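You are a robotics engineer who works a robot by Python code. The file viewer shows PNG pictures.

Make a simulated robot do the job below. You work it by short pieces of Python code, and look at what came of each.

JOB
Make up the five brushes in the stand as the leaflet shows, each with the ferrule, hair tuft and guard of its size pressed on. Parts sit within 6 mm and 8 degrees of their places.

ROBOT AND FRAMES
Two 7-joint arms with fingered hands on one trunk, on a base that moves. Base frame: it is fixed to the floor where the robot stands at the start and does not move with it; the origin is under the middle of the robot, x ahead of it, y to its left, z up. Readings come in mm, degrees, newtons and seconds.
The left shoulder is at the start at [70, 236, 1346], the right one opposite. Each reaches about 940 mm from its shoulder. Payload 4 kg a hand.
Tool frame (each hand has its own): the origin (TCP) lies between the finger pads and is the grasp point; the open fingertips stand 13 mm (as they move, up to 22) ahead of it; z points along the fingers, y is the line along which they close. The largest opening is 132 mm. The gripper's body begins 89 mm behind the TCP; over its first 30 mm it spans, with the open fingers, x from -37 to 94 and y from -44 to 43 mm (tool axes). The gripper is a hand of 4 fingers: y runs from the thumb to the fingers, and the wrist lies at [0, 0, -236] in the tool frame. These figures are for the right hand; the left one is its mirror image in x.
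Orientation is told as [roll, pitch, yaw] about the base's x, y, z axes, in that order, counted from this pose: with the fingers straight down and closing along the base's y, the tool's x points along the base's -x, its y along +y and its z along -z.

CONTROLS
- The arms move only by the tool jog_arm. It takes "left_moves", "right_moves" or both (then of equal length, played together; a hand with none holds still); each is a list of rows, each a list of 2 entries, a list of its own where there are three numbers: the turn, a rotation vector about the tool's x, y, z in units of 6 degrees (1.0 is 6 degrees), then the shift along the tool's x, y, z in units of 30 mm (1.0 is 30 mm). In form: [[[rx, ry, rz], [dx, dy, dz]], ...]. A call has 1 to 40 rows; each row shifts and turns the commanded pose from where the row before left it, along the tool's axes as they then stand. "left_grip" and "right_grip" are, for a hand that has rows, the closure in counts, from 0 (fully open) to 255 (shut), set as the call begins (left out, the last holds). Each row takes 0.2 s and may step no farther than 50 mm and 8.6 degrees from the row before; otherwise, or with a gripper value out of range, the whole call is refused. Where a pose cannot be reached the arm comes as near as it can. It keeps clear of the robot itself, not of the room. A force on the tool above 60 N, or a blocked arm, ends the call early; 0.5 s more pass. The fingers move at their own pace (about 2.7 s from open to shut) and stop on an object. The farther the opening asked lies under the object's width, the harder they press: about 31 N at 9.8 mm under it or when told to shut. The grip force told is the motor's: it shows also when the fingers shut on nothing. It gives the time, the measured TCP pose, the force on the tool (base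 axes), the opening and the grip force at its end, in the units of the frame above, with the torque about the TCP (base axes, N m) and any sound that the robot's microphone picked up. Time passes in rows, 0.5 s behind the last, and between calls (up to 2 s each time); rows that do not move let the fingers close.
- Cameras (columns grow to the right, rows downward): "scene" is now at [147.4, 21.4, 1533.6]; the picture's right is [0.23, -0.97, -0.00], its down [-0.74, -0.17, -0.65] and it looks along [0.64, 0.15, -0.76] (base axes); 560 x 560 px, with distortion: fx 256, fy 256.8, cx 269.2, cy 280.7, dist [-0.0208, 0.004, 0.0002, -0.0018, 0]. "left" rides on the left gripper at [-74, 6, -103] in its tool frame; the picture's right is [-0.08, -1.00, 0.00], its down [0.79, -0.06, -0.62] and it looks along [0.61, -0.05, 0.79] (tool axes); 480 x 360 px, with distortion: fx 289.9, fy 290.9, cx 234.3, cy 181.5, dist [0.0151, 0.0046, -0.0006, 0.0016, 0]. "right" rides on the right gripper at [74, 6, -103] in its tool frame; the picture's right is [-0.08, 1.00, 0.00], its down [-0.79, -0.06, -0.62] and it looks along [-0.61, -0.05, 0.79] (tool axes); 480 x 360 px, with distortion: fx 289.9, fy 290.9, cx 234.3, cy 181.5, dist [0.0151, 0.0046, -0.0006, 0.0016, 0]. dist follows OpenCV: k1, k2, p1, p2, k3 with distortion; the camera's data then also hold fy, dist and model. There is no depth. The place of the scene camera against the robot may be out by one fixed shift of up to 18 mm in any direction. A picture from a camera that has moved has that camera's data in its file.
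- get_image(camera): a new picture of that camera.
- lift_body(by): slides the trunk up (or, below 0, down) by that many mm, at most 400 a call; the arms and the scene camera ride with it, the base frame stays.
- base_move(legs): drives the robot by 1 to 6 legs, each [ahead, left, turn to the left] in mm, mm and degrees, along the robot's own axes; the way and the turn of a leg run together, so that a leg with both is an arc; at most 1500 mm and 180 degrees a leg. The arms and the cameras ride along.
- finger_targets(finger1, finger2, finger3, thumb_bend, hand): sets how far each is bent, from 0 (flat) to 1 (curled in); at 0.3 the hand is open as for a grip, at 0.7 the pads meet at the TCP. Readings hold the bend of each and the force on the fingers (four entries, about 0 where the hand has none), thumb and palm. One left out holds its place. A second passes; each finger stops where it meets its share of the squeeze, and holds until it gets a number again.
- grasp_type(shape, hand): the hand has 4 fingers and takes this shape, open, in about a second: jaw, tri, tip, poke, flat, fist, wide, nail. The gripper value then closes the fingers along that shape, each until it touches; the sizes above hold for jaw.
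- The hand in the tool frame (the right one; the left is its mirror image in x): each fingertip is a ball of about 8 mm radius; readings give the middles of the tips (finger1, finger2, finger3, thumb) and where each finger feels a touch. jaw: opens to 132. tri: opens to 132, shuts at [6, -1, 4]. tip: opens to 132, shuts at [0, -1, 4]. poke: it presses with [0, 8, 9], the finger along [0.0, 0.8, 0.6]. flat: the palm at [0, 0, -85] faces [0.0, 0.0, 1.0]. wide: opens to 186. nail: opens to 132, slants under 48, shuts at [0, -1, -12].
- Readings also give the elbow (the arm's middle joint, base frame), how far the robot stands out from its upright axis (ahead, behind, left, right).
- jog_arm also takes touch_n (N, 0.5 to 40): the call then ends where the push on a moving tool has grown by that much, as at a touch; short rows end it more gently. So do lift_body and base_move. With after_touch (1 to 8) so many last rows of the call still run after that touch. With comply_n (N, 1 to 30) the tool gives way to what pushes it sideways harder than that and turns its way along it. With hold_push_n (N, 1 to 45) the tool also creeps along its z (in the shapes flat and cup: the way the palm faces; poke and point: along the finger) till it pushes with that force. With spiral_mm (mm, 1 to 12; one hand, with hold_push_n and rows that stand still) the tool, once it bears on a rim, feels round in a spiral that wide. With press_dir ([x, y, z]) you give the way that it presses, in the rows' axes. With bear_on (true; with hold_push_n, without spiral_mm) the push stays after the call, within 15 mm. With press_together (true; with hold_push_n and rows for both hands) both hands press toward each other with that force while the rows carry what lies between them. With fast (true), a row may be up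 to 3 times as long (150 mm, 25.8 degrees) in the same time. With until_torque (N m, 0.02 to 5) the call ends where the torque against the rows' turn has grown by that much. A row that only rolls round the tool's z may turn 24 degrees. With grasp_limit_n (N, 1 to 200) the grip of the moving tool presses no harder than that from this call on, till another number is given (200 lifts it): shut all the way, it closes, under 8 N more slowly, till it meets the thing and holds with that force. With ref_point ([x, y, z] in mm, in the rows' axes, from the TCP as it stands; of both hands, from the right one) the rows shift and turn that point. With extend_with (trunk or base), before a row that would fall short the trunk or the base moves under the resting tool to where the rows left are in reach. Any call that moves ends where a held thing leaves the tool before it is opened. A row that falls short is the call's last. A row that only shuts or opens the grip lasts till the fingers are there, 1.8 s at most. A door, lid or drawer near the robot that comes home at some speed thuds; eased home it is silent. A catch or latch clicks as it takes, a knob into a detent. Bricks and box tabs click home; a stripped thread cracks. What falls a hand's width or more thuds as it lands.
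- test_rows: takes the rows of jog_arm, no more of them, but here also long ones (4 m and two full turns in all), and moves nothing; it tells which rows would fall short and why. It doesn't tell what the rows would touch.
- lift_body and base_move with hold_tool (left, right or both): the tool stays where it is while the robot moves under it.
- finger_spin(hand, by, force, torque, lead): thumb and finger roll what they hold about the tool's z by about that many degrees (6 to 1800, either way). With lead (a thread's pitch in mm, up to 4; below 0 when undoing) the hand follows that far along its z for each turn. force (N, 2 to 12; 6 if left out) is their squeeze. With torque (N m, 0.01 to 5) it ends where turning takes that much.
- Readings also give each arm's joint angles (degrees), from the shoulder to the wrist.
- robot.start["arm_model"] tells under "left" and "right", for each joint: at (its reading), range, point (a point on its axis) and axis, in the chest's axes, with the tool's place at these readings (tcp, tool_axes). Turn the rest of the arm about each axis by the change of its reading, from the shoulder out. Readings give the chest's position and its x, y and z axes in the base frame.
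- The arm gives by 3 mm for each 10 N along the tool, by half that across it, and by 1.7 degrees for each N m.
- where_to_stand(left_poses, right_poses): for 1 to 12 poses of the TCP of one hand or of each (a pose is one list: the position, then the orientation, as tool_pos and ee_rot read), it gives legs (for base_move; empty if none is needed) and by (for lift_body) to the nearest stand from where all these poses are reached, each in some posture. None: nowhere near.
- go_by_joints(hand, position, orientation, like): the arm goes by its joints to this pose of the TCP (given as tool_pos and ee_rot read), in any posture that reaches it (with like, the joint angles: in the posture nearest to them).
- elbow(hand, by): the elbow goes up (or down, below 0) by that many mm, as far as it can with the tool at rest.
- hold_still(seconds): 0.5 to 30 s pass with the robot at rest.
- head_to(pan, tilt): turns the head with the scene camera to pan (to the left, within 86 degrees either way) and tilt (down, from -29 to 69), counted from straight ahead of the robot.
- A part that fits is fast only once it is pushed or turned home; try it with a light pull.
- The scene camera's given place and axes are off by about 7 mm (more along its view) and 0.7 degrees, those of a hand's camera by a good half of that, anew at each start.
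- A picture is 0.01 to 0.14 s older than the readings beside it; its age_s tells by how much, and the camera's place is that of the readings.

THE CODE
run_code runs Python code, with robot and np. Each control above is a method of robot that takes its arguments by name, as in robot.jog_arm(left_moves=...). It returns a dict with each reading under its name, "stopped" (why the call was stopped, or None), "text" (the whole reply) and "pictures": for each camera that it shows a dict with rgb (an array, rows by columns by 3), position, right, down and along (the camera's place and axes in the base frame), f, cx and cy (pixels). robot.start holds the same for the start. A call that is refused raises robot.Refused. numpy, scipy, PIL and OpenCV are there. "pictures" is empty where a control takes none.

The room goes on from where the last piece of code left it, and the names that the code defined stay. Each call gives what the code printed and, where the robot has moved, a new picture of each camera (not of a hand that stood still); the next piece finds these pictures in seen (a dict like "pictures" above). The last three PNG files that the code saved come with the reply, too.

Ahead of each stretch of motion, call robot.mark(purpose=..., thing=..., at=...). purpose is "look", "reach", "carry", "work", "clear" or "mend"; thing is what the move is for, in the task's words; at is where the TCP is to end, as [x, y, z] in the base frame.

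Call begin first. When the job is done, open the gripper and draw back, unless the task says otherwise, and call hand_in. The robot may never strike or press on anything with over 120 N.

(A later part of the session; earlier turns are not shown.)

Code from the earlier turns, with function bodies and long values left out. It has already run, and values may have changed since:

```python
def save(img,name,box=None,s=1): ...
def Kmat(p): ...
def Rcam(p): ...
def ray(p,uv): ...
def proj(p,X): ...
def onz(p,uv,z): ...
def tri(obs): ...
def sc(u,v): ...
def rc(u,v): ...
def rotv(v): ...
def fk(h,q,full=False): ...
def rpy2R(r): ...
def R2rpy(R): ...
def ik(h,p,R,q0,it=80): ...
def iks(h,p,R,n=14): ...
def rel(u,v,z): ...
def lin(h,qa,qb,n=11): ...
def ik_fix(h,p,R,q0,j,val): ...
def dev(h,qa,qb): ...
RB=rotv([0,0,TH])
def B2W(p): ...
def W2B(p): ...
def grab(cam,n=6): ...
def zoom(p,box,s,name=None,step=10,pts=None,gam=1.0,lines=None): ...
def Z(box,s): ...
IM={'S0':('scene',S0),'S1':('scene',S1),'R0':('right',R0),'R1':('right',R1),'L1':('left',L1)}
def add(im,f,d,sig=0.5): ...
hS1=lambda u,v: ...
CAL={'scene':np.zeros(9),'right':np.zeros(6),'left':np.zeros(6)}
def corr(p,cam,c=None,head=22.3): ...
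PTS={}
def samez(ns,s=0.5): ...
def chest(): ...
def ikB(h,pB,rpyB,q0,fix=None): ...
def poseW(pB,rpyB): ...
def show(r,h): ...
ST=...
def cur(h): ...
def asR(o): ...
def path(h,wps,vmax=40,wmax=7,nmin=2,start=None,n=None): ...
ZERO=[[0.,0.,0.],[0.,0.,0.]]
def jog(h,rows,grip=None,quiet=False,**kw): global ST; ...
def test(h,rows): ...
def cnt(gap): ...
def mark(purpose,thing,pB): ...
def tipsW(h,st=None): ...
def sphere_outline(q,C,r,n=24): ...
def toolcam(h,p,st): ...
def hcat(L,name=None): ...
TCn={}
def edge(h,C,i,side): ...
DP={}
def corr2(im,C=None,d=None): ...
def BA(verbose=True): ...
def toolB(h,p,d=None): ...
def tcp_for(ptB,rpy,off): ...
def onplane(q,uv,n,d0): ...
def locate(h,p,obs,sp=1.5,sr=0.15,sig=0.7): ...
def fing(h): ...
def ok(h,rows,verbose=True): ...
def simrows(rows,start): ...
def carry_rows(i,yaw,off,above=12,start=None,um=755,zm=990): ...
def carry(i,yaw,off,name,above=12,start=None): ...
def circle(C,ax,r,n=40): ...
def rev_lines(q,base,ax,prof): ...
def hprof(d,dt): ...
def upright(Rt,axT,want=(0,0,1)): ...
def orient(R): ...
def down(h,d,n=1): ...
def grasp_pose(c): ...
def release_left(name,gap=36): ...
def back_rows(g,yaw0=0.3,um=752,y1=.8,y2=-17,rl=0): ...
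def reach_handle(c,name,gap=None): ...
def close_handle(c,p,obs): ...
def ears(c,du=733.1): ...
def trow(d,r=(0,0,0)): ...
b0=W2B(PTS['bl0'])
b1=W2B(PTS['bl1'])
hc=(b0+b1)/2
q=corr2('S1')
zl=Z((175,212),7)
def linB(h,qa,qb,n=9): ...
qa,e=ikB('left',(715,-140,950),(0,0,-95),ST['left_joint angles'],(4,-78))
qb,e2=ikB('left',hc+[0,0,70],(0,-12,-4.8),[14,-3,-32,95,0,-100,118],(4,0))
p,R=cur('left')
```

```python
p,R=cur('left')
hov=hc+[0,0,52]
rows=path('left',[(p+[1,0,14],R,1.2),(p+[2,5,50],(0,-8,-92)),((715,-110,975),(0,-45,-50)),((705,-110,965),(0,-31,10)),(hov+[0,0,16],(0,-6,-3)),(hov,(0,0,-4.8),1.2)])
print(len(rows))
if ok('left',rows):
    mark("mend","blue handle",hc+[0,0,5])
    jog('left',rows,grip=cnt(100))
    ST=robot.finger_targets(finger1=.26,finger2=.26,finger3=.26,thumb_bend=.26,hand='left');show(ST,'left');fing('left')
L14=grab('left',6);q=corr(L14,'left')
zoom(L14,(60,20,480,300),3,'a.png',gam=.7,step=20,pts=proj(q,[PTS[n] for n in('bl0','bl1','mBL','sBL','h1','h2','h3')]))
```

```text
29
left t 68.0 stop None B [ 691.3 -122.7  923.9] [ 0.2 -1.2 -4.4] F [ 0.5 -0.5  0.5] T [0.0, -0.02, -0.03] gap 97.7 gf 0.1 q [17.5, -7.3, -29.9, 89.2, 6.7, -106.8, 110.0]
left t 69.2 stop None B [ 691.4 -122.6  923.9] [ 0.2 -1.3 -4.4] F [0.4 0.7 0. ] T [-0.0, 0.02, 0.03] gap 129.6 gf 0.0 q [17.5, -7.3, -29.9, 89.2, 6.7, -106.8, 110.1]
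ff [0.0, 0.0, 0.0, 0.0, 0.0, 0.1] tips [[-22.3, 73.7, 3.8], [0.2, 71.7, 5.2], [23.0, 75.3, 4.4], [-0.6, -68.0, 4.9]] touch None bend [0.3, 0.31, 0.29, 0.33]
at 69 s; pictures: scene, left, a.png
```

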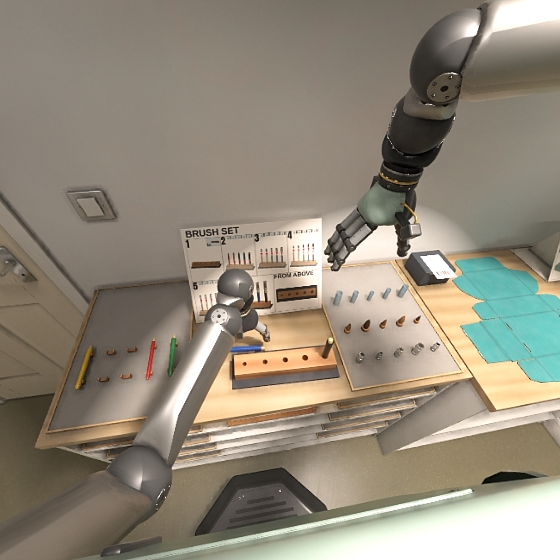

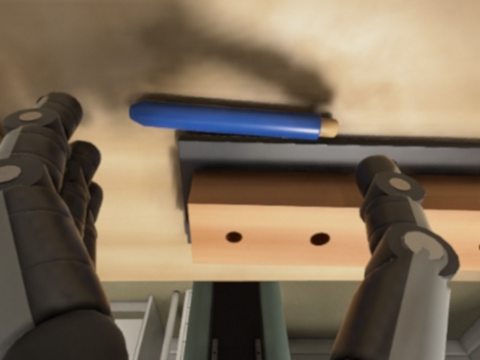

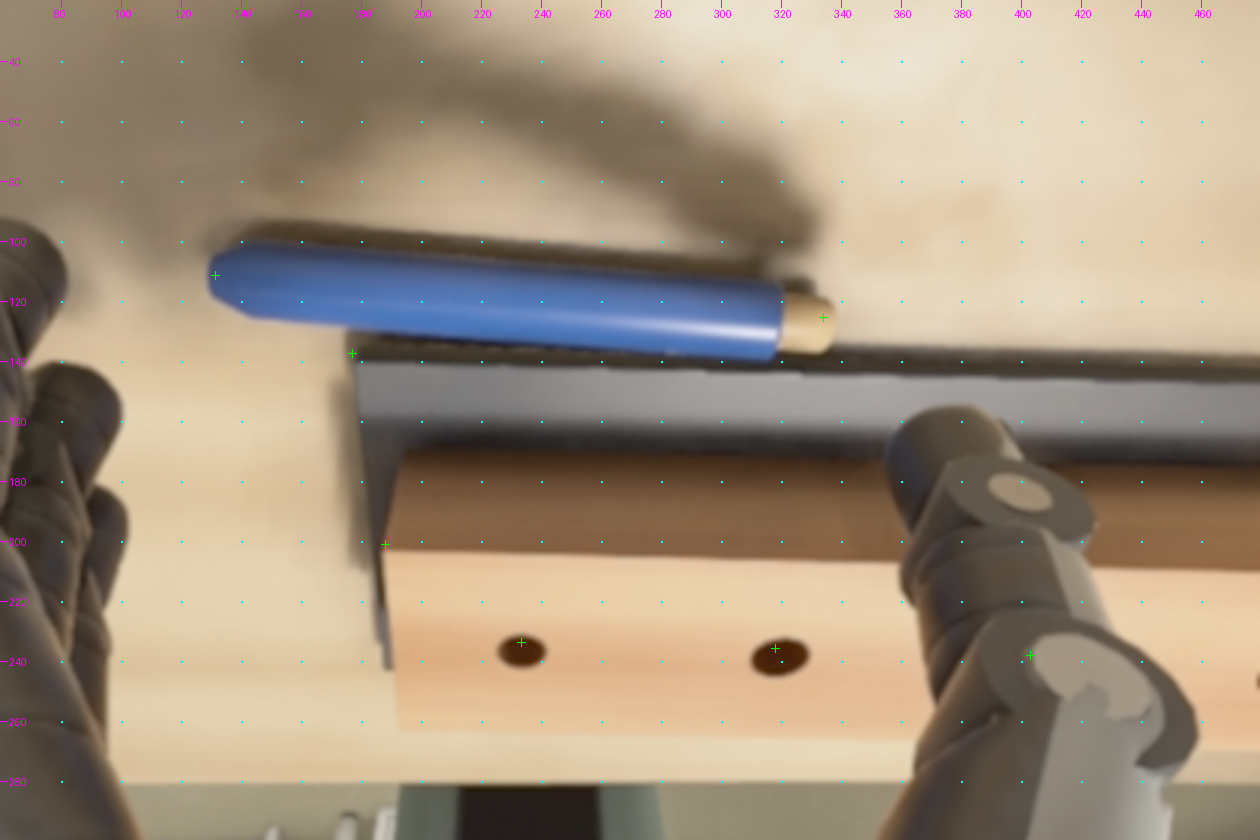

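```python
ST=robot.hold_still(seconds=0.5);fing('left')
L14=grab('left',6);IM['L14']=('left',L14);z5=Z((60,20),3)
add('L14',z5,{'bl0':(210,275),'bl1':(833,326),'mBL':(357,361),'sBL':(384,550),'h1':(522,651),'h2':(780,657)},0.6)
BA(False)
pt,Rt=toolB('left',L14,DP['L14']);print(pt,R2rpy(Rt),DP['L14'],CAL['left'].round(2).tolist())
for n in('bl0','bl1','mBL','sBL','h1'): print(n,W2B(PTS[n]),Rt.T@(W2B(PTS[n])-pt))
```

```text
ff [0.0, 0.0, 0.0, 0.1, 0.0, 0.0] tips [[-22.7, 78.3, 3.1], [-0.4, 77.5, 4.2], [23.2, 77.6, 2.4], [0.2, -78.8, 2.7]] touch None bend [0.26, 0.26, 0.26, 0.29]
[ 693.4 -122.8  925.5] [ 0.1 -1.1 -4.4] [-0.   0.1 -1.   0.1 -0.   0. ] [0.84, -1.89, -7.74, -0.47, -0.24, 0.29]
bl0 [698.5 -59.7 869.7] [ 0.7 63.2 56. ]
bl1 [ 687.5 -186.5  870.3] [  1.9 -64.1  55. ]
mBL [679.8 -86.3 869.9] [17.3 35.2 55.4]
sBL [657.8 -95.  906.5] [37.9 25.  18.3]
h1 [ 628.7 -122.   906.5] [64.9 -4.2 17.8]
at 70 s; pictures: scene, left
```

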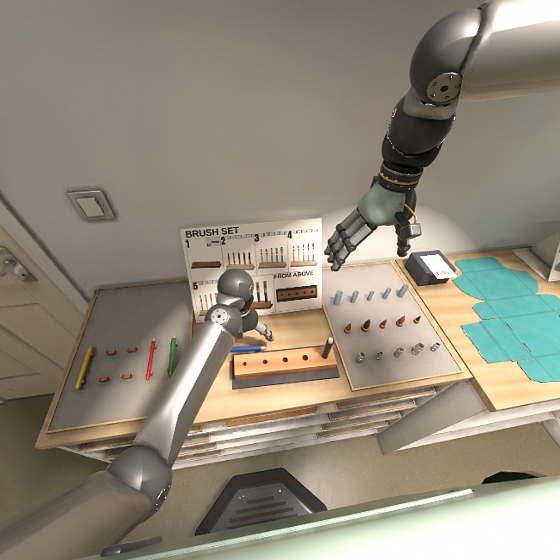

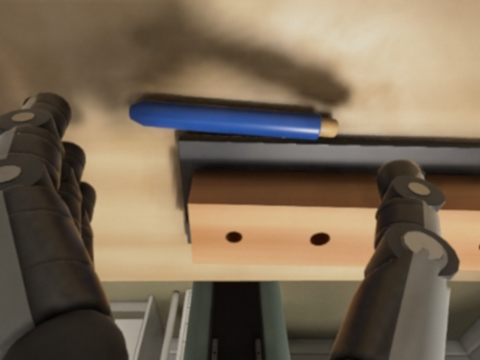

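```python
b0=W2B(PTS['bl0']);b1=W2B(PTS['bl1']);g=(b0+b1)/2+[0,0.7,0];g[2]=876
yb=-np.degrees(np.arctan2(b0[0]-b1[0],b0[1]-b1[1]));print(g,yb)
rows=path('left',[(g+[0,0,18],(0,0,yb)),(g,(0,0,yb))],start=(pt,Rt),vmax=8)
jog('left',rows,touch_n=3);fing('left')
L15=grab('left',4);q=corr(L15,'left')
zoom(L15,(40,100,440,230),3,'a.png',gam=.6,step=20,pts=proj(q,[PTS[n] for n in('bl0','bl1','mBL','sBL','h1','h2','h3')]))
```

```text
[ 693.  -122.4  876. ] -4.9326604653749175
left t 72.6 stop None B [ 691.9 -123.3  874.3] [ 0.2 -0.4 -4.9] F [ 0.2  0.6 -0.7] T [0.02, 0.0, 0.01] gap 145.1 gf 0.0 q [16.9, -7.3, -31.3, 81.6, 13.5, -99.6, 104.0]
ff [0.1, 0.0, 0.0, 0.0, 0.0, 0.0] tips [[-23.2, 77.9, 3.4], [-0.4, 77.5, 4.2], [23.2, 77.6, 2.4], [-0.1, -79.8, 0.8]] touch None bend [0.26, 0.26, 0.26, 0.27]
at 73 s; pictures: scene, left, a.png
```

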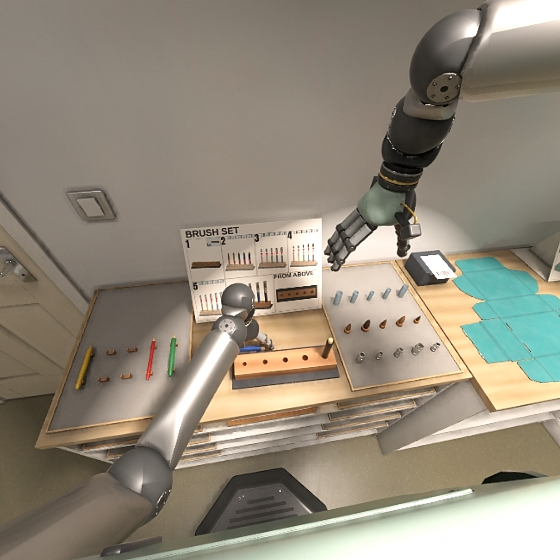

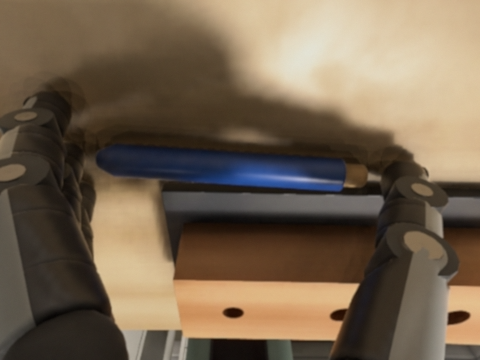

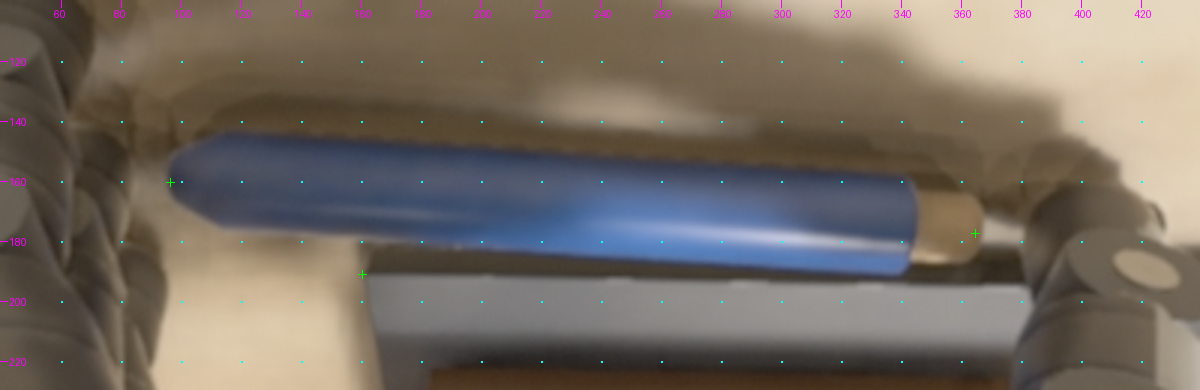

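```python
tl=corr(TCn['left'],'left')
for z in(4,5,6): print(onplane(tl,(99,158.3),(0,0,1),z),onplane(tl,(364,175.3),(0,0,1),z))
jog('left',[ZERO]*7,grip=255,grasp_limit_n=5);fing('left')
L16=grab('left',4)
zoom(L16,(40,80,440,230),3,'a.png',gam=.6,step=20)
```

```text
[-0.7 62.9  4. ] [  0.3 -62.8   4. ]
[ 0.1 63.4  5. ] [  1.  -63.4   5. ]
[ 0.8 63.9  6. ] [  1.7 -64.    6. ]
left t 74.9 stop None B [ 691.9 -123.1  874.5] [ 0.2 -0.5 -4.9] F [0.3 1.1 1.5] T [-0.02, -0.06, 0.0] gap 104.7 gf 0.0 q [16.9, -7.3, -31.3, 81.7, 13.5, -99.6, 104.0]
ff [0.0, 0.3, 0.5, 0.1, 0.3, 0.0] tips [[-23.2, 45.8, 5.3], [0.0, 71.0, 4.7], [22.8, 44.5, 5.0], [-0.3, -73.5, 3.0]] touch [None, None, [23.0, 37.5, 6.2], None] bend [0.47, 0.32, 0.48, 0.34]
at 75 s; pictures: scene, left, a.png
```

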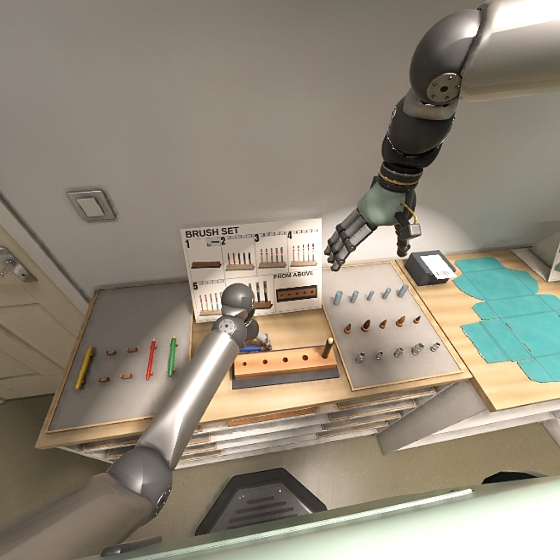

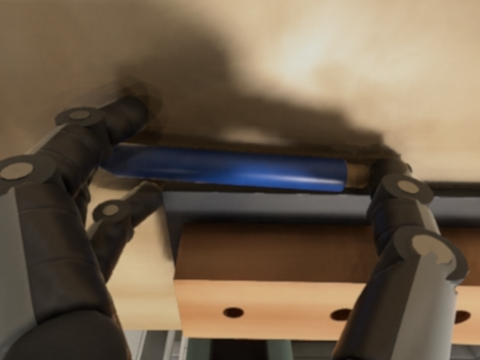

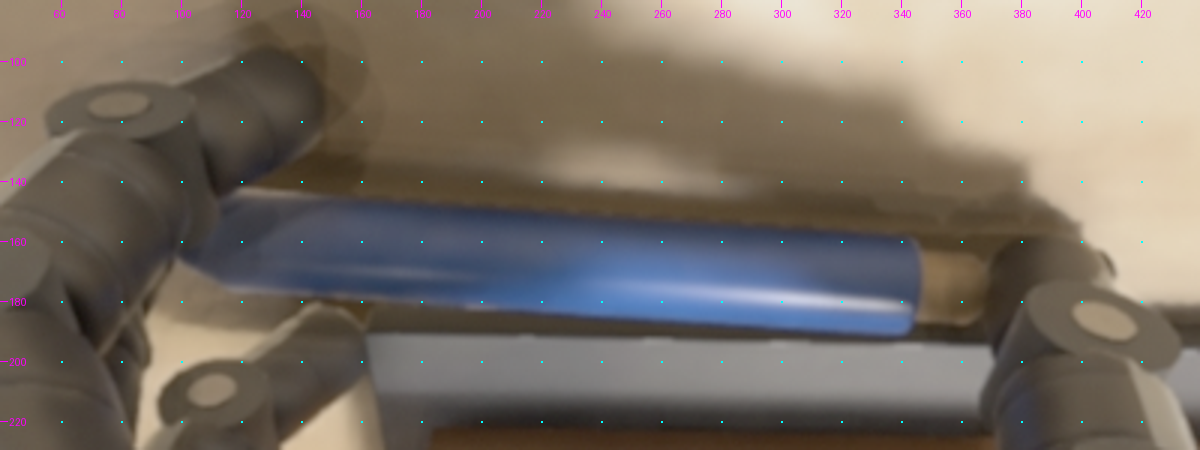

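```python
ST=robot.finger_targets(finger1=.32,finger2=.40,finger3=.32,thumb_bend=.42,hand='left');show(ST,'left');fing('left')
ST=robot.hold_still(seconds=0.7);show(ST,'left');fing('left')
L16=grab('left',4)
zoom(L16,(40,80,440,230),3,'a.png',gam=.6,step=20)
```

```text
left t 76.2 stop None B [ 691.9 -123.1  874.5] [ 0.3 -0.4 -4.9] F [0.2 0.9 1.1] T [0.03, -0.05, 0.01] gap 114.4 gf 2.0 q [16.9, -7.3, -31.3, 81.6, 13.5, -99.6, 104.1]
ff [0.5, 1.5, 0.0, 0.0, 1.5, 0.0] tips [[-23.2, 53.7, 5.7], [-0.4, 69.2, 4.6], [22.9, 53.9, 5.2], [-0.7, -72.8, 1.8]] touch [[-18.4, 57.9, 13.9], [0.1, 61.9, 3.3], None, [0.4, -64.9, 0.8]] bend [0.42, 0.33, 0.42, 0.35]
left t 76.9 stop None B [ 693.1 -122.7  874.2] [ 0.4 -0.5 -5. ] F [-0.4 -0.4  2.3] T [0.11, 0.01, -0.01] gap 116.2 gf 2.1 q [17.0, -7.2, -31.4, 81.6, 13.5, -99.7, 104.1]
ff [0.0, 1.2, 1.9, 0.0, 1.2, 0.0] tips [[-23.0, 56.8, 6.0], [0.7, 70.2, 5.0], [22.6, 54.3, 6.0], [-0.3, -72.9, 3.5]] touch [None, [-0.3, 62.8, 4.0], [26.1, 57.6, 13.3], [-0.4, -64.1, 2.1]] bend [0.4, 0.33, 0.42, 0.35]
at 77 s; pictures: scene, left, a.png
```

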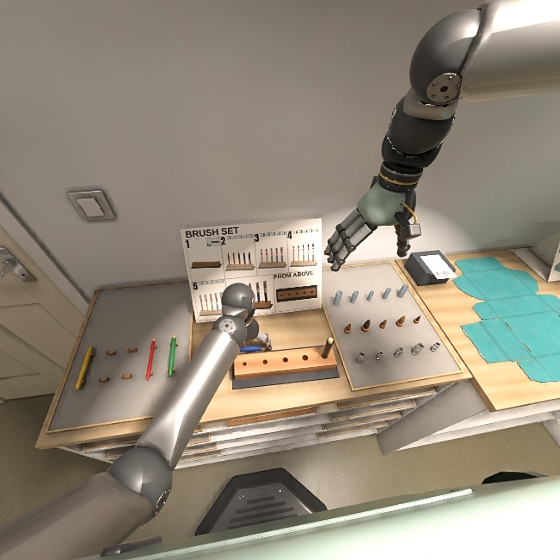

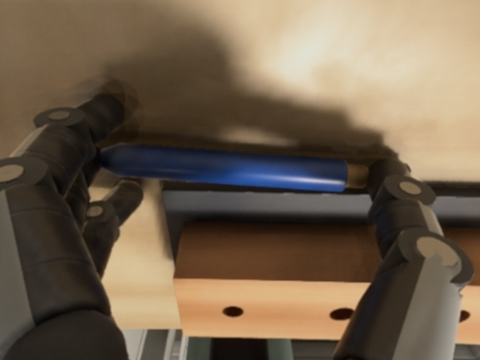

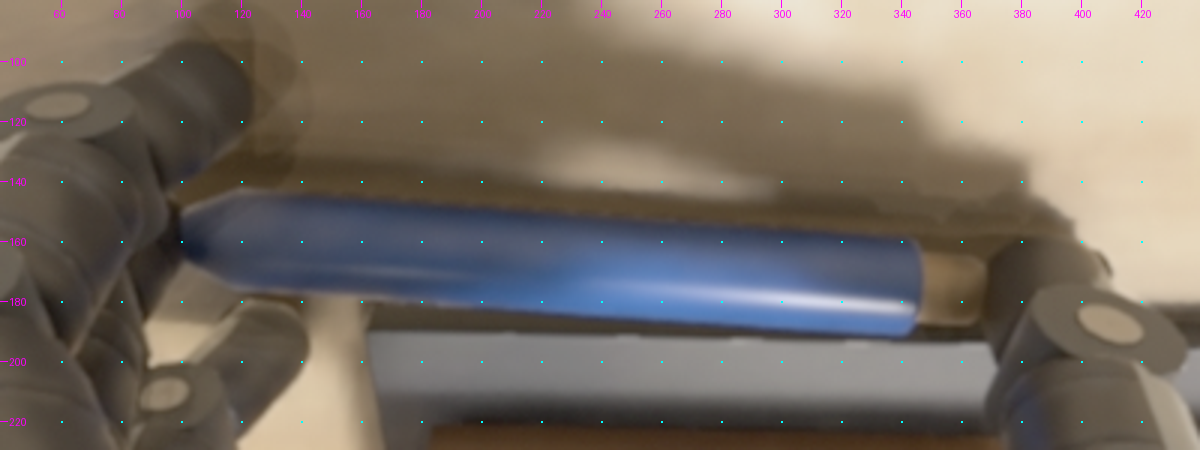

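```python
jog('left',down('left',-3,2),grasp_limit_n=11);fing('left')
ST=robot.finger_targets(finger1=.32,finger2=.40,finger3=.32,thumb_bend=.42,hand='left');show(ST,'left');fing('left')
L17=grab('left',4)
zoom(L17,(40,80,440,230),3,'a.png',gam=.6,step=20)
```

```text
left t 77.6 stop None B [ 691.6 -123.5  875.1] [ 0.3 -0.5 -4.9] F [ 0.3  0.4 -0.4] T [0.03, 0.01, -0.01] gap 119.4 gf 1.2 q [16.8, -7.1, -31.4, 82.2, 13.6, -100.1, 104.1]
ff [0.0, 1.2, 0.0, 0.0, 1.2, 0.1] tips [[-23.4, 60.1, 6.8], [0.7, 70.2, 5.0], [23.0, 58.9, 6.6], [-0.3, -72.9, 3.5]] touch [None, [-0.7, 62.8, 4.4], None, [0.1, -63.8, 2.1]] bend [0.39, 0.33, 0.39, 0.34]
left t 78.5 stop None B [ 691.8 -123.5  875.1] [ 0.3 -0.5 -4.9] F [0.6 0.2 0.1] T [-0.0, 0.02, -0.01] gap 123.6 gf 1.3 q [16.8, -7.1, -31.4, 82.2, 13.5, -100.0, 104.0]
ff [0.0, 1.5, 0.0, 0.0, 1.5, 0.1] tips [[-23.5, 64.7, 5.6], [0.7, 70.2, 5.0], [23.0, 65.7, 5.2], [0.1, -72.7, 2.0]] touch [None, [0.8, 62.5, 4.2], None, [0.0, -63.8, 1.6]] bend [0.36, 0.32, 0.35, 0.34]
at 79 s; pictures: scene, left, a.png
```

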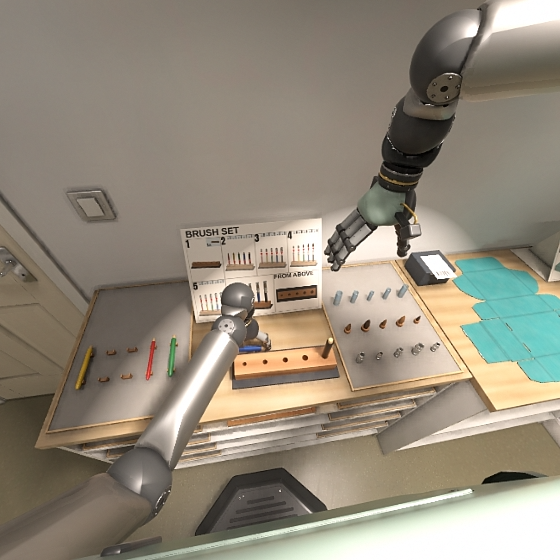

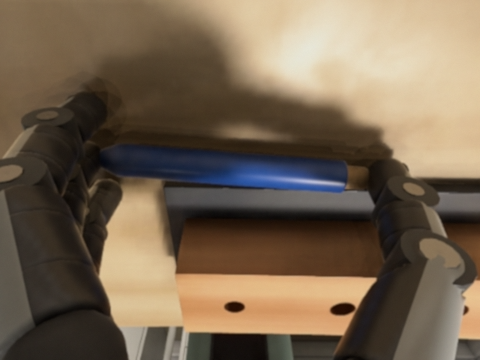

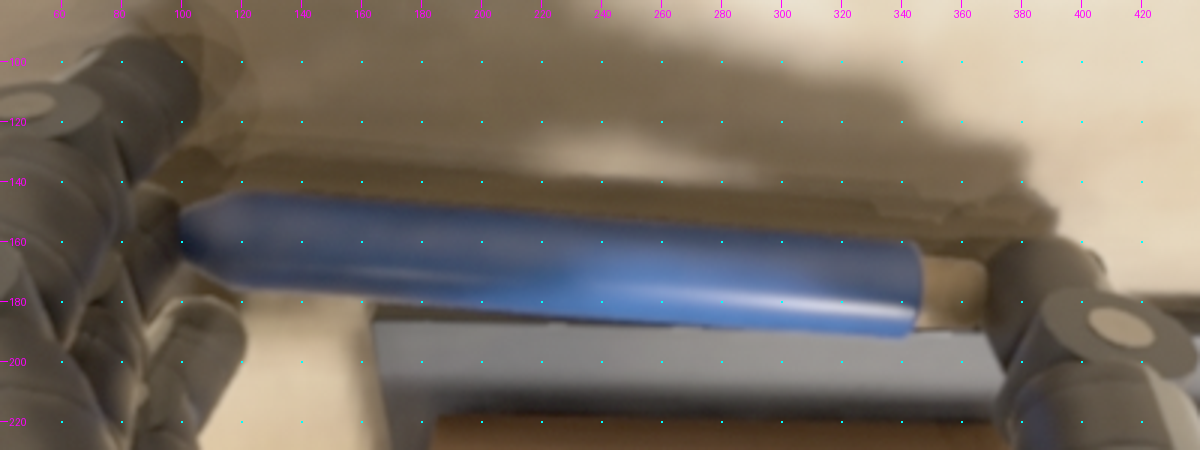

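```python
ST=robot.hold_still(seconds=0.8);fing('left')
ST=robot.finger_targets(finger2=.41,thumb_bend=.43,hand='left');show(ST,'left');fing('left')
L18=grab('left',4)
zoom(L18,(40,80,440,230),3,'a.png',gam=.6,step=20)
```

```text
ff [0.1, 1.4, 0.1, 0.0, 1.4, 0.0] tips [[-23.5, 64.7, 5.6], [0.7, 70.2, 5.0], [23.0, 65.7, 5.2], [0.1, -72.7, 2.0]] touch [None, [0.3, 62.5, 4.0], None, [-0.2, -64.0, 1.2]] bend [0.36, 0.32, 0.35, 0.34]
left t 80.2 stop None B [ 691.7 -123.5  875.1] [ 0.3 -0.5 -4.9] F [-0.8 -1.5 -0.6] T [0.04, 0.01, 0.02] gap 127.0 gf 2.8 q [16.8, -7.1, -31.4, 82.2, 13.5, -100.0, 104.0]
ff [0.0, 2.6, 0.0, 0.0, 2.6, 0.0] tips [[-23.0, 69.4, 5.9], [0.7, 70.2, 5.0], [22.1, 70.1, 5.8], [-0.2, -70.9, 3.1]] touch [None, [0.6, 64.0, 3.1], None, [0.5, -63.3, 1.7]] bend [0.33, 0.32, 0.32, 0.34]
at 80 s; pictures: scene, left, a.png
```

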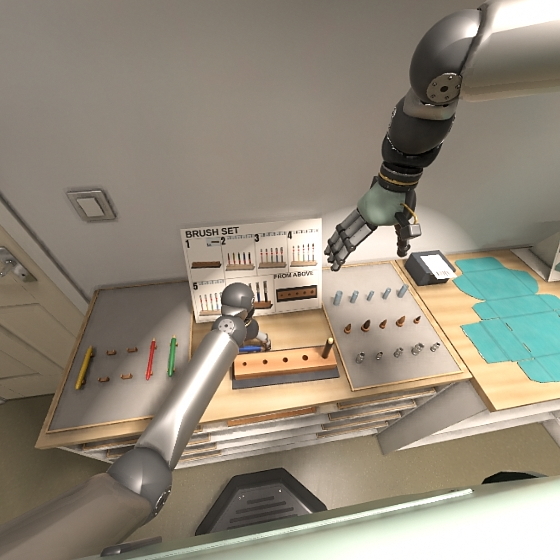

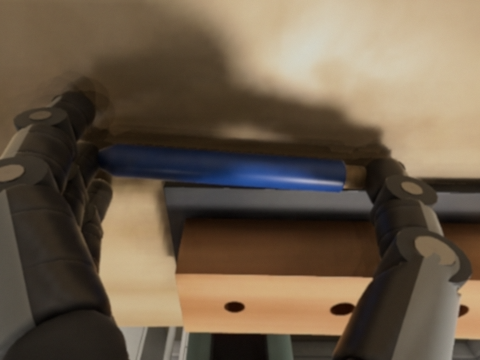

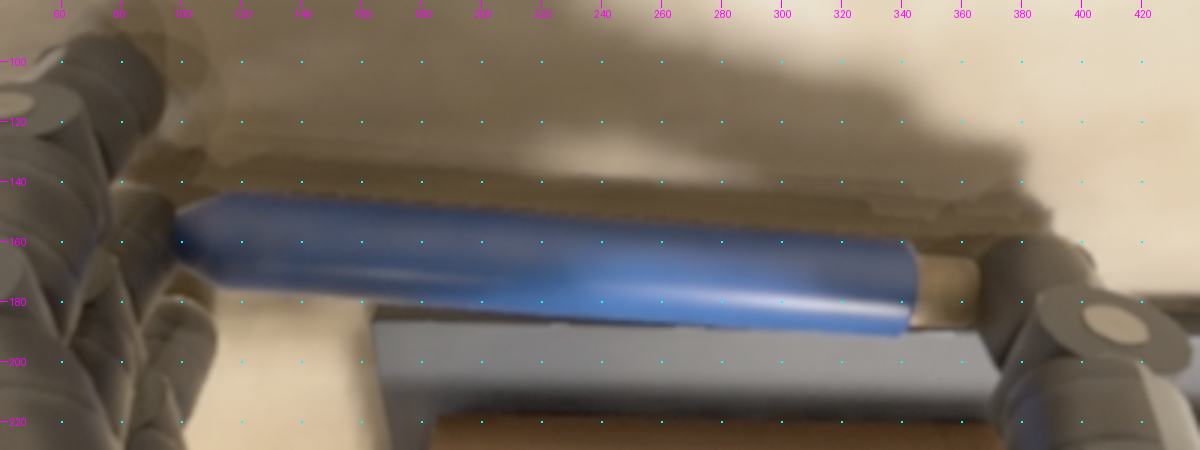

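```python
p,R=cur('left')
k0=W2B(PTS['blk0']);k1=W2B(PTS['blk1']);kc=(k0+k1)/2;kc[2]-=0.9;print(kc)
gr=tcp_for(kc,(0,0,90.4),(0.5,0.3,5))
for z1_,pit in((912,0),(910,-4),(908,0)):
    rows=path('left',[(p+[4,1,16],R,1.5),((703,-40,z1_-3),(0,0,8)),((705,80,z1_),(0,0,52)),(gr+[0,-12,z1_-gr[2]-2],(0,0,88)),(gr+[0,0,14],(0,0,90.4),1.5)],vmax=25,wmax=6)
    if ok('left',rows):
        mark("mend","blue handle",gr);jog('left',rows);fing('left');break
L19=grab('left',6);q=corr(L19,'left')
zoom(L19,(40,60,440,230),3,'a.png',gam=.6,step=20,pts=proj(q,[PTS[n] for n in('eKfL','eKfR','eKnL','eKnR','red0','red1','reds')]))
```

```text
[697.5 205.1 883.7]
left t 85.6 stop None B [698.2 206.  902.1] [ 0.3  0.  90.3] F [ 0.  -0.8 -0.3] T [0.0, 0.01, 0.0] gap 127.3 gf 2.1 q [13.4, 12.9, -6.8, 91.7, 46.0, -109.9, 140.2]
ff [0.0, 2.4, 0.0, 0.1, 2.4, 0.0] tips [[-23.0, 69.4, 5.9], [0.7, 70.2, 5.0], [22.1, 70.1, 5.8], [-0.2, -70.9, 3.1]] touch [None, [-0.2, 63.7, 3.0], None, [0.4, -62.5, 2.1]] bend [0.33, 0.32, 0.32, 0.33]
at 86 s; pictures: scene, left, a.png
```

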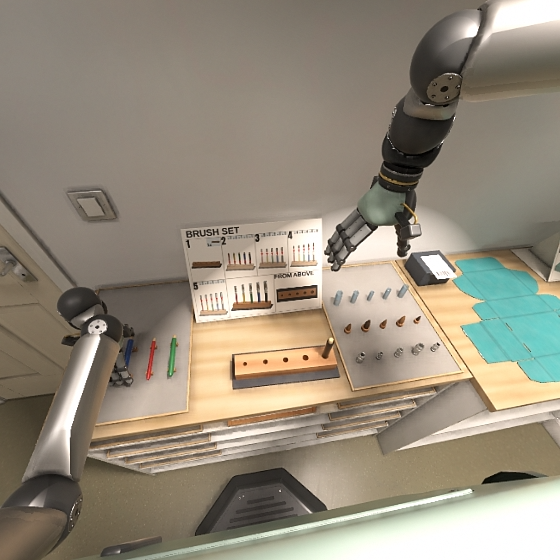

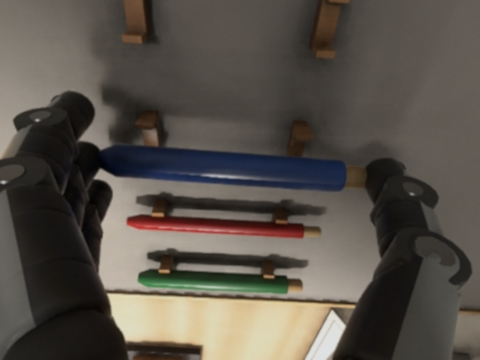

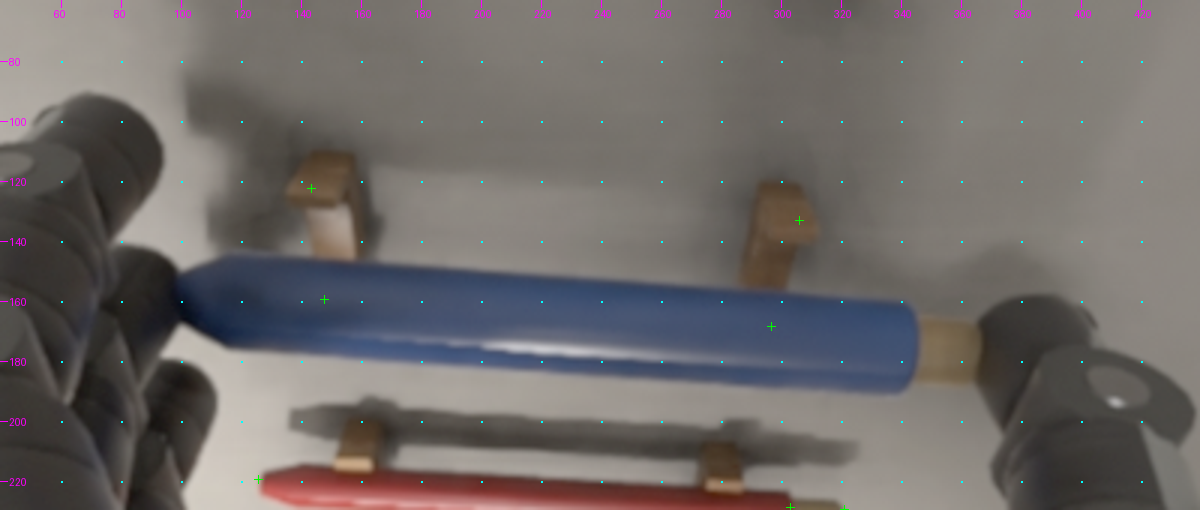

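```python
zoom(L19,(120,100,330,300),6,'a.png',gam=.6,pts=proj(q,[PTS[n] for n in('eKfL','eKfR','eKnL','eKnR','red0','red1','reds','grn0','grn1','grns')]))
print(onplane(tl,(99,158.3),(0,0,1),5),onplane(tl,(364,176.3),(0,0,1),5))
```

```text
[ 0.1 63.4  5. ] [  1.6 -63.6   5. ]
at 86 s; pictures: a.png
```

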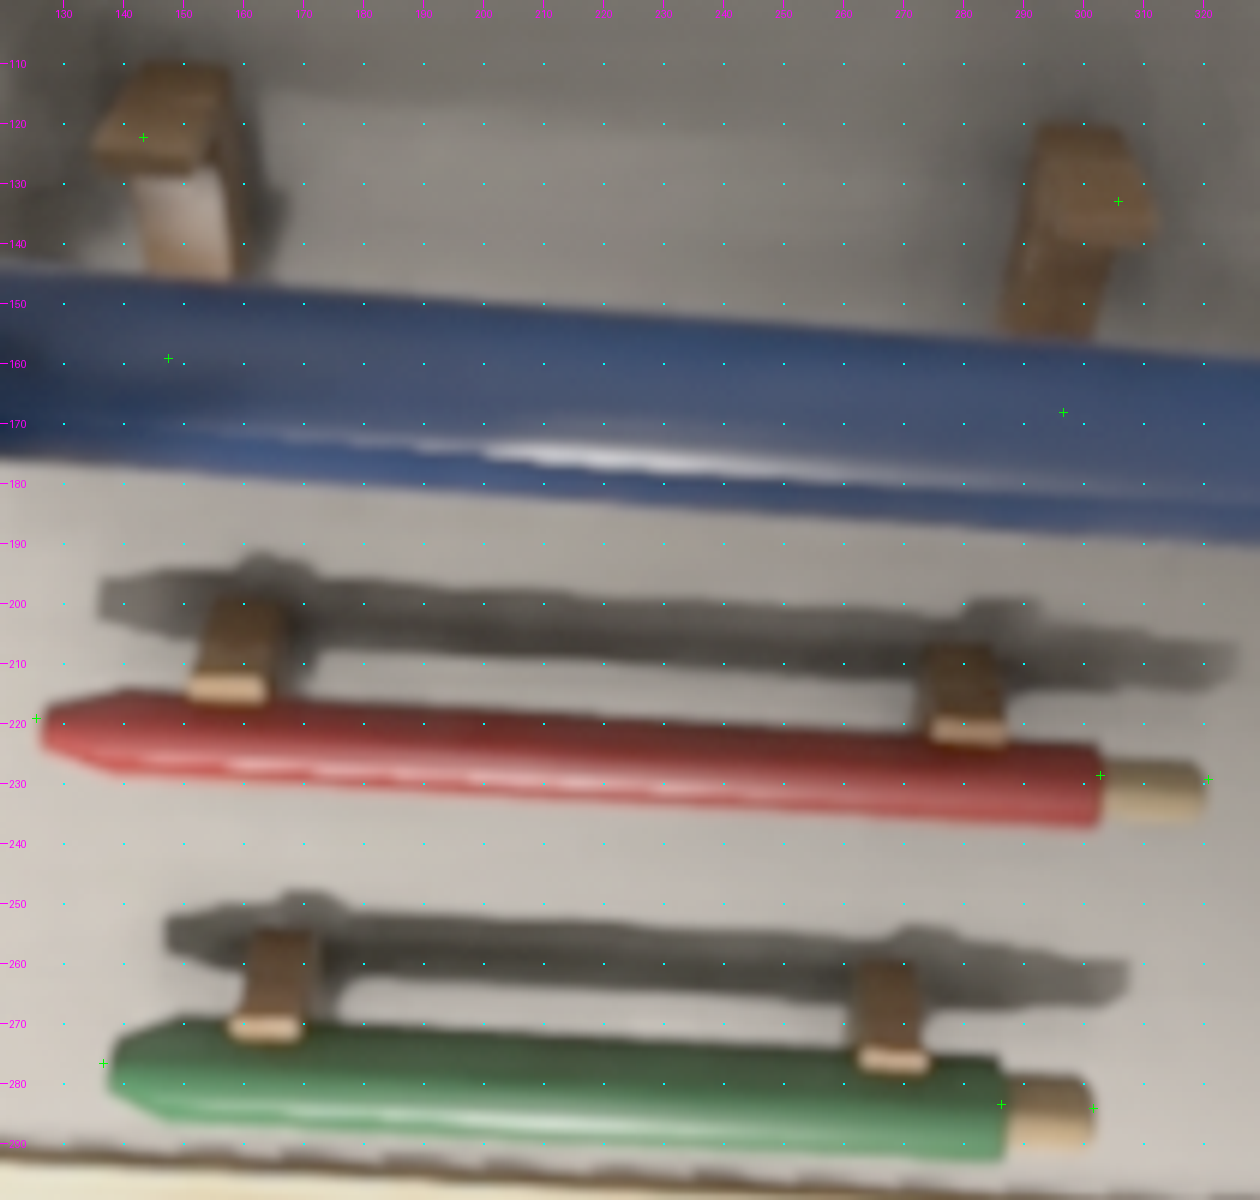

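```python
IM['L19']=('left',L19);z6=Z((120,100),6)
add('L19',z6,{'eKnL':(147,160),'eKfL':(1106,227),'red0':(44,727),'reds':(1102,786),'red1':(1204,792),'grn0':(112,1068),'grns':(1003,1108),'grn1':(1093,1113),'eRfL':(968,731),'eGfL':(894,1061)},0.6)
BA(False)
pt,Rt=toolB('left',L19,DP['L19']);print(pt,R2rpy(Rt),DP['L19'],CAL['left'].round(2).tolist())
for n in('eKnL','eKnR','eKfL','eKfR','blk0','blk1','red0','red1','grn0','grn1','yel0','yel1'): print(n,W2B(PTS[n]))
k0=W2B(PTS['blk0']);k1=W2B(PTS['blk1']);kc=(k0+k1)/2;kc[2]-=0.9
yk=90+np.degrees(np.arctan2(k1[1]-k0[1],k1[0]-k0[0]))+0.7
gr=tcp_for(kc,(0,0,yk),(0.85,0,5));print(gr,yk)
rows=path('left',[(gr+[0,0,9],(0,0,yk),1.5),(gr+[0,0,-1.5],(0,0,yk))],start=(pt,Rt),vmax=2.2)
jog('left',rows,touch_n=1.5);fing('left')
L20=grab('left',4)
zoom(L20,(40,80,440,230),3,'a.png',gam=.6,step=20)
```

```text
[699.5 205.2 902. ] [ 0.4  0.1 90.3] [-0.1  0.9  0.2  0.   0.  -0. ] [1.52, -2.11, -8.12, -0.46, -0.37, 0.33]
eKnL [654.7 215.8 883. ]
eKnR [654.3 194.2 882.8]
eKfL [734.1 215.8 882.3]
eKfR [734.5 193.9 881.7]
blk0 [634.4 204.4 885.1]
blk1 [761.5 204.9 885. ]
red0 [634.4 144.6 879.9]
red1 [761.  145.3 879.9]
grn0 [634.2  84.3 882. ]
grn1 [761.4  85.  881.8]
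yel0 [633.  321.5 885.7]
yel1 [760.1 321.7 885.7]
[698.  205.5 889.2] 90.90780395328919
left t 87.7 stop None B [695.7 207.2 887.3] [ 0.   0.  90.8] F [-0.3  0.9  0.7] T [-0.01, -0.02, -0.02] gap 127.3 gf 2.6 q [12.5, 11.4, -5.5, 90.6, 46.6, -107.2, 138.9]
ff [0.0, 2.4, 0.1, 0.0, 2.5, 0.1] tips [[-23.0, 69.4, 5.9], [0.7, 70.2, 5.0], [22.1, 70.1, 5.8], [-0.2, -70.9, 3.1]] touch [None, [-0.5, 63.4, 2.7], None, [-1.2, -63.2, 1.8]] bend [0.33, 0.32, 0.32, 0.33]
at 88 s; pictures: scene, left, a.png
```

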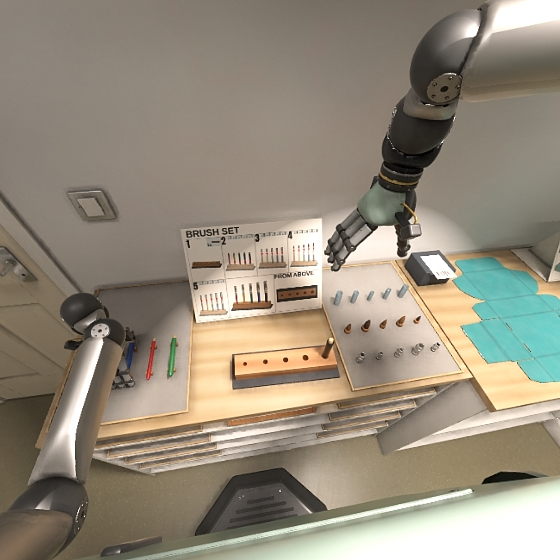

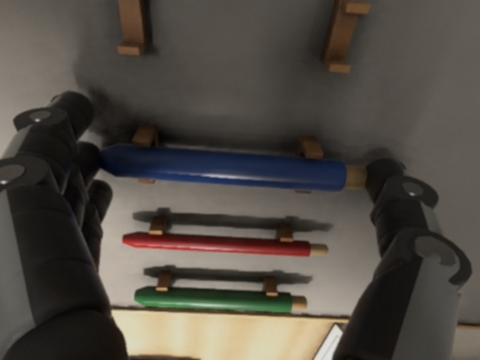

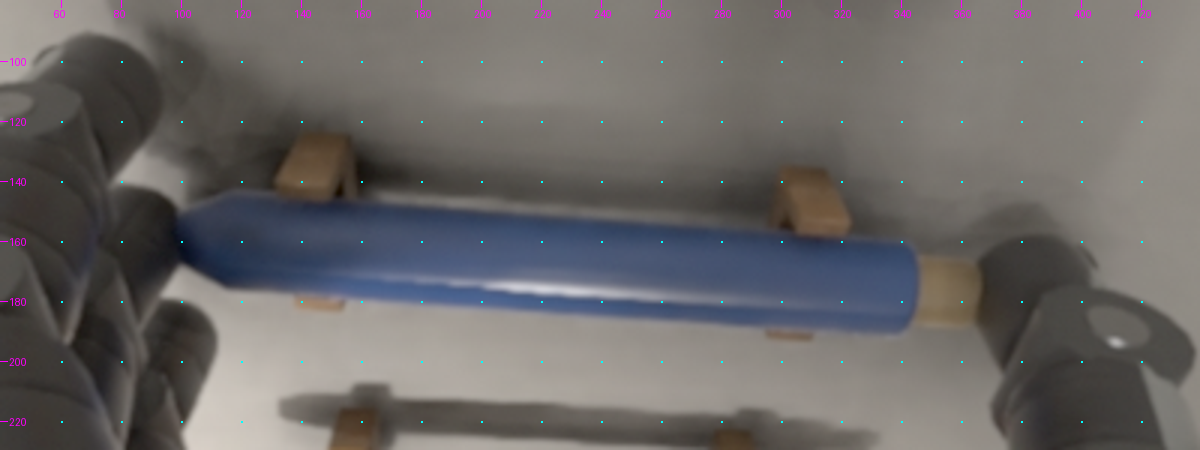

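```python
p,R=cur('left')
mark("mend","blue handle",(698,206,884.5))
jog('left',[ZERO]*2+path('left',[(p+[0,0,24],R)],n=3),grip=0)
L21=grab('left',4);q=corr(L21,'left')
zoom(L21,(90,80,390,200),4,'a.png',gam=.6,step=20,pts=proj(q,[PTS[n] for n in('eKfL','eKnL','blk0','blk1')]))
g=np.array([698,205.8,884.2+0.3]);p,R=cur('left')
rows=path('left',[((698,206,914),(0,0,45)),(g+[0,0,24],(0,0,2)),(g+[0,0,12],(0,0,.3),1.5),(g,(0,0,.3),1.5)])
if ok('left',rows): jog('left',rows,grip=cnt(36));fing('left')
L22=grab('left',4);q=corr(L22,'left')
zoom(L22,(170,0,310,290),4,'b.png',gam=.55,pts=proj(q,[PTS[n] for n in('eKfL','eKnL','eKfR','eKnR','blk0','blk1')]))
```

```text
left t 89.9 stop None B [697.2 207.3 914.2] [ 0.   0.  90.8] F [ 0.1 -0.1  0.4] T [0.0, 0.0, 0.0] gap 132.0 gf 0.1 q [13.1, 14.1, -7.5, 93.8, 46.5, -111.5, 141.2]
left t 94.0 stop None B [696.2 204.4 882.6] [0.  0.  0.7] F [-0.8 -0.   0.3] T [-0.04, 0.04, -0.02] gap 36.4 gf 0.1 q [10.3, 4.6, 6.6, 92.9, 14.3, -104.0, 69.8]
ff [0.0, 0.1, 0.0, 0.0, 0.0, 0.1] tips [[-23.4, 25.8, 4.6], [-0.5, 25.7, 4.8], [22.4, 25.9, 5.3], [-0.1, -27.6, 4.1]] touch None bend [0.59, 0.59, 0.59, 0.59]
at 94 s; pictures: scene, left, a.png, b.png
```

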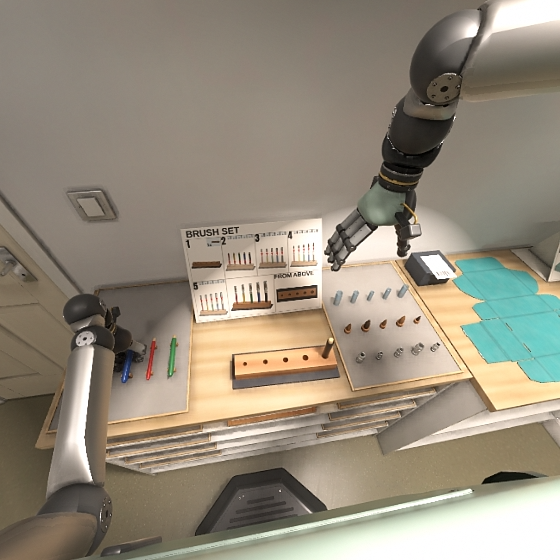

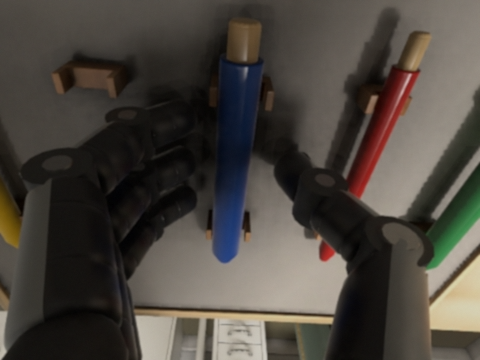

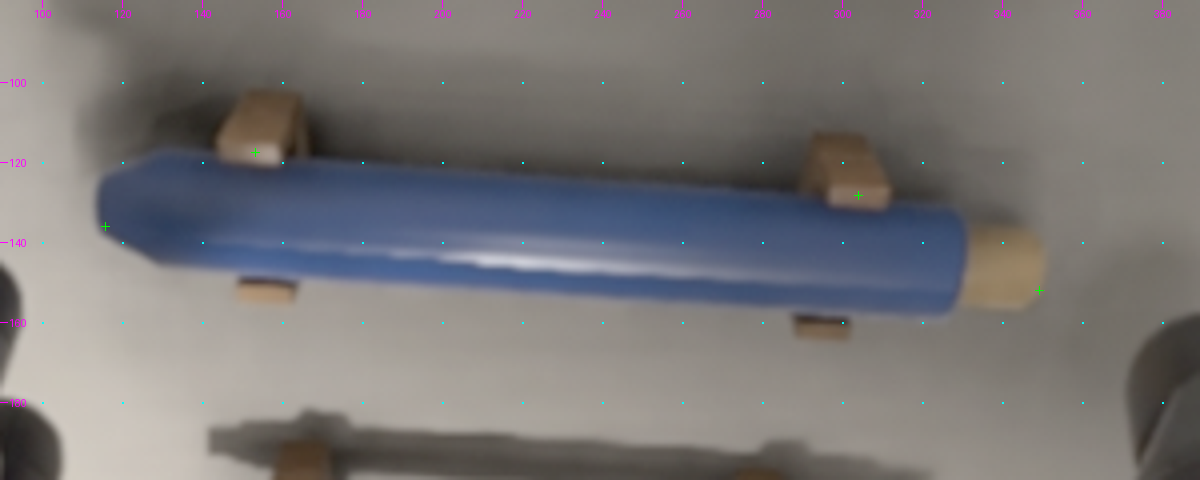

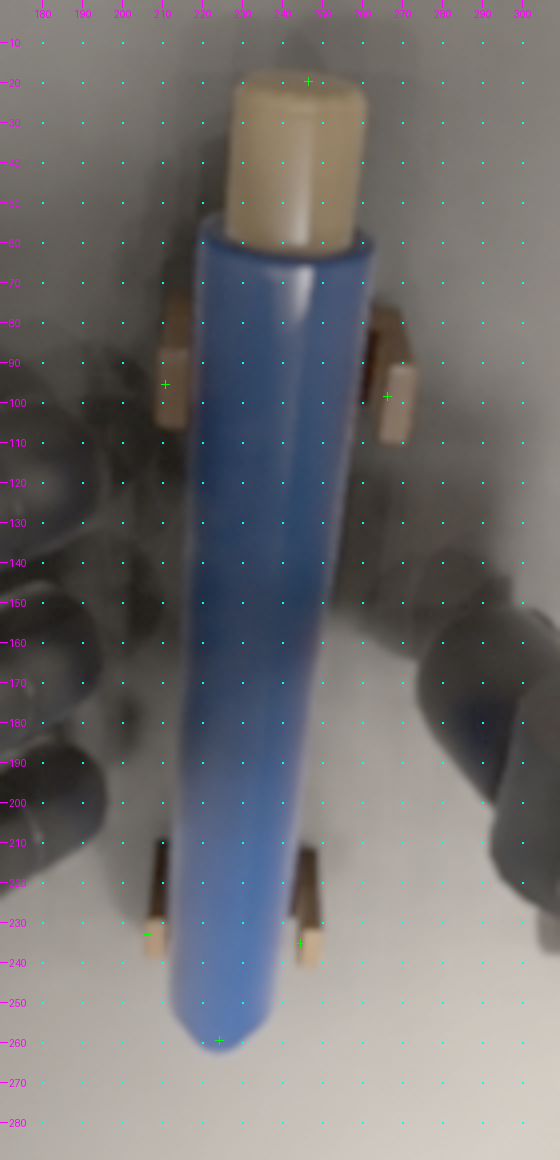

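```python
z7=Z((170,0),4)
(pt,Rt),d=locate('left',L22,[('eKfL',z7(172,388)),('eKfR',z7(397,404)),('eKnL',z7(155,936)),('eKnR',z7(311,948))],sp=1.2);print(pt,R2rpy(Rt))
g=np.array([698,206.5+1.2,884.1])
rows=path('left',[(g,(0,0,0.2))],start=(pt,Rt),n=2)+[ZERO]*5
jog('left',rows,grip=255,grasp_limit_n=12);fing('left')
La=grab('left',4)
jog('left',down('left',-7,2));fing('left')
Lb=grab('left',4)
ST=robot.hold_still(seconds=4);show(ST,'left');fing('left')
Lc=grab('left',4)
hcat([zoom(x,(190,10,290,280),4,gam=.55) for x in (La,Lb,Lc)],'a.png')
```

```text
dp [ 0.4  0.8 -0.3] [0.04, 0.02, -0.08] res 0.8
[698.9 205.  883.7] [-0.   0.1  0.7]
left t 95.9 stop None B [695.7 206.3 884.2] [0.  0.1 0.1] F [ 0.6 -1.5 -0.1] T [0.0, 0.0, -0.01] gap 11.3 gf 11.5 q [10.3, 4.7, 7.0, 93.0, 14.0, -104.1, 69.2]
ff [3.0, 3.2, 3.0, 0.0, 10.9, 0.0] tips [[-23.0, 13.2, 4.9], [-0.3, 13.0, 5.1], [22.3, 13.5, 6.1], [-0.7, -14.9, 3.3]] touch [[-22.7, 6.5, 2.1], [0.1, 7.1, 3.1], [23.2, 7.5, 3.0], [0.7, -7.8, 2.9]] bend [0.67, 0.67, 0.67, 0.66]
left t 96.6 stop None B [696.2 207.7 890.8] [0.  0.  0.1] F [-0.4 -0.  -0.1] T [0.0, 0.0, 0.01] gap 10.8 gf 11.9 q [10.5, 5.0, 7.0, 93.9, 14.1, -105.2, 69.2]
ff [3.6, 3.2, 3.6, 0.1, 11.0, 0.1] tips [[-23.0, 13.2, 4.9], [-0.3, 13.0, 5.1], [22.3, 13.5, 6.1], [-0.7, -14.9, 3.3]] touch [[-23.3, 7.2, 3.0], [-0.5, 7.0, 2.9], [23.2, 6.8, 3.5], [0.3, -8.1, 1.8]] bend [0.67, 0.67, 0.67, 0.66]
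left t 100.6 stop None B [696.1 207.3 890.6] [0.  0.1 0.1] F [ 0.7 -0.3 -0.2] T [-0.04, -0.02, -0.02] gap 10.1 gf 12.0 q [10.5, 5.0, 7.0, 93.9, 14.1, -105.3, 69.2]
ff [4.0, 2.7, 3.9, 0.0, 11.0, 0.0] tips [[-23.0, 13.2, 4.9], [-0.3, 13.0, 5.1], [22.3, 13.5, 6.1], [0.0, -15.4, 4.4]] touch [[-22.1, 7.2, 2.3], [0.0, 7.5, 3.3], [22.7, 6.8, 3.2], [0.0, -9.0, 2.9]] bend [0.67, 0.67, 0.67, 0.67]
at 101 s; pictures: scene, left, a.png
```

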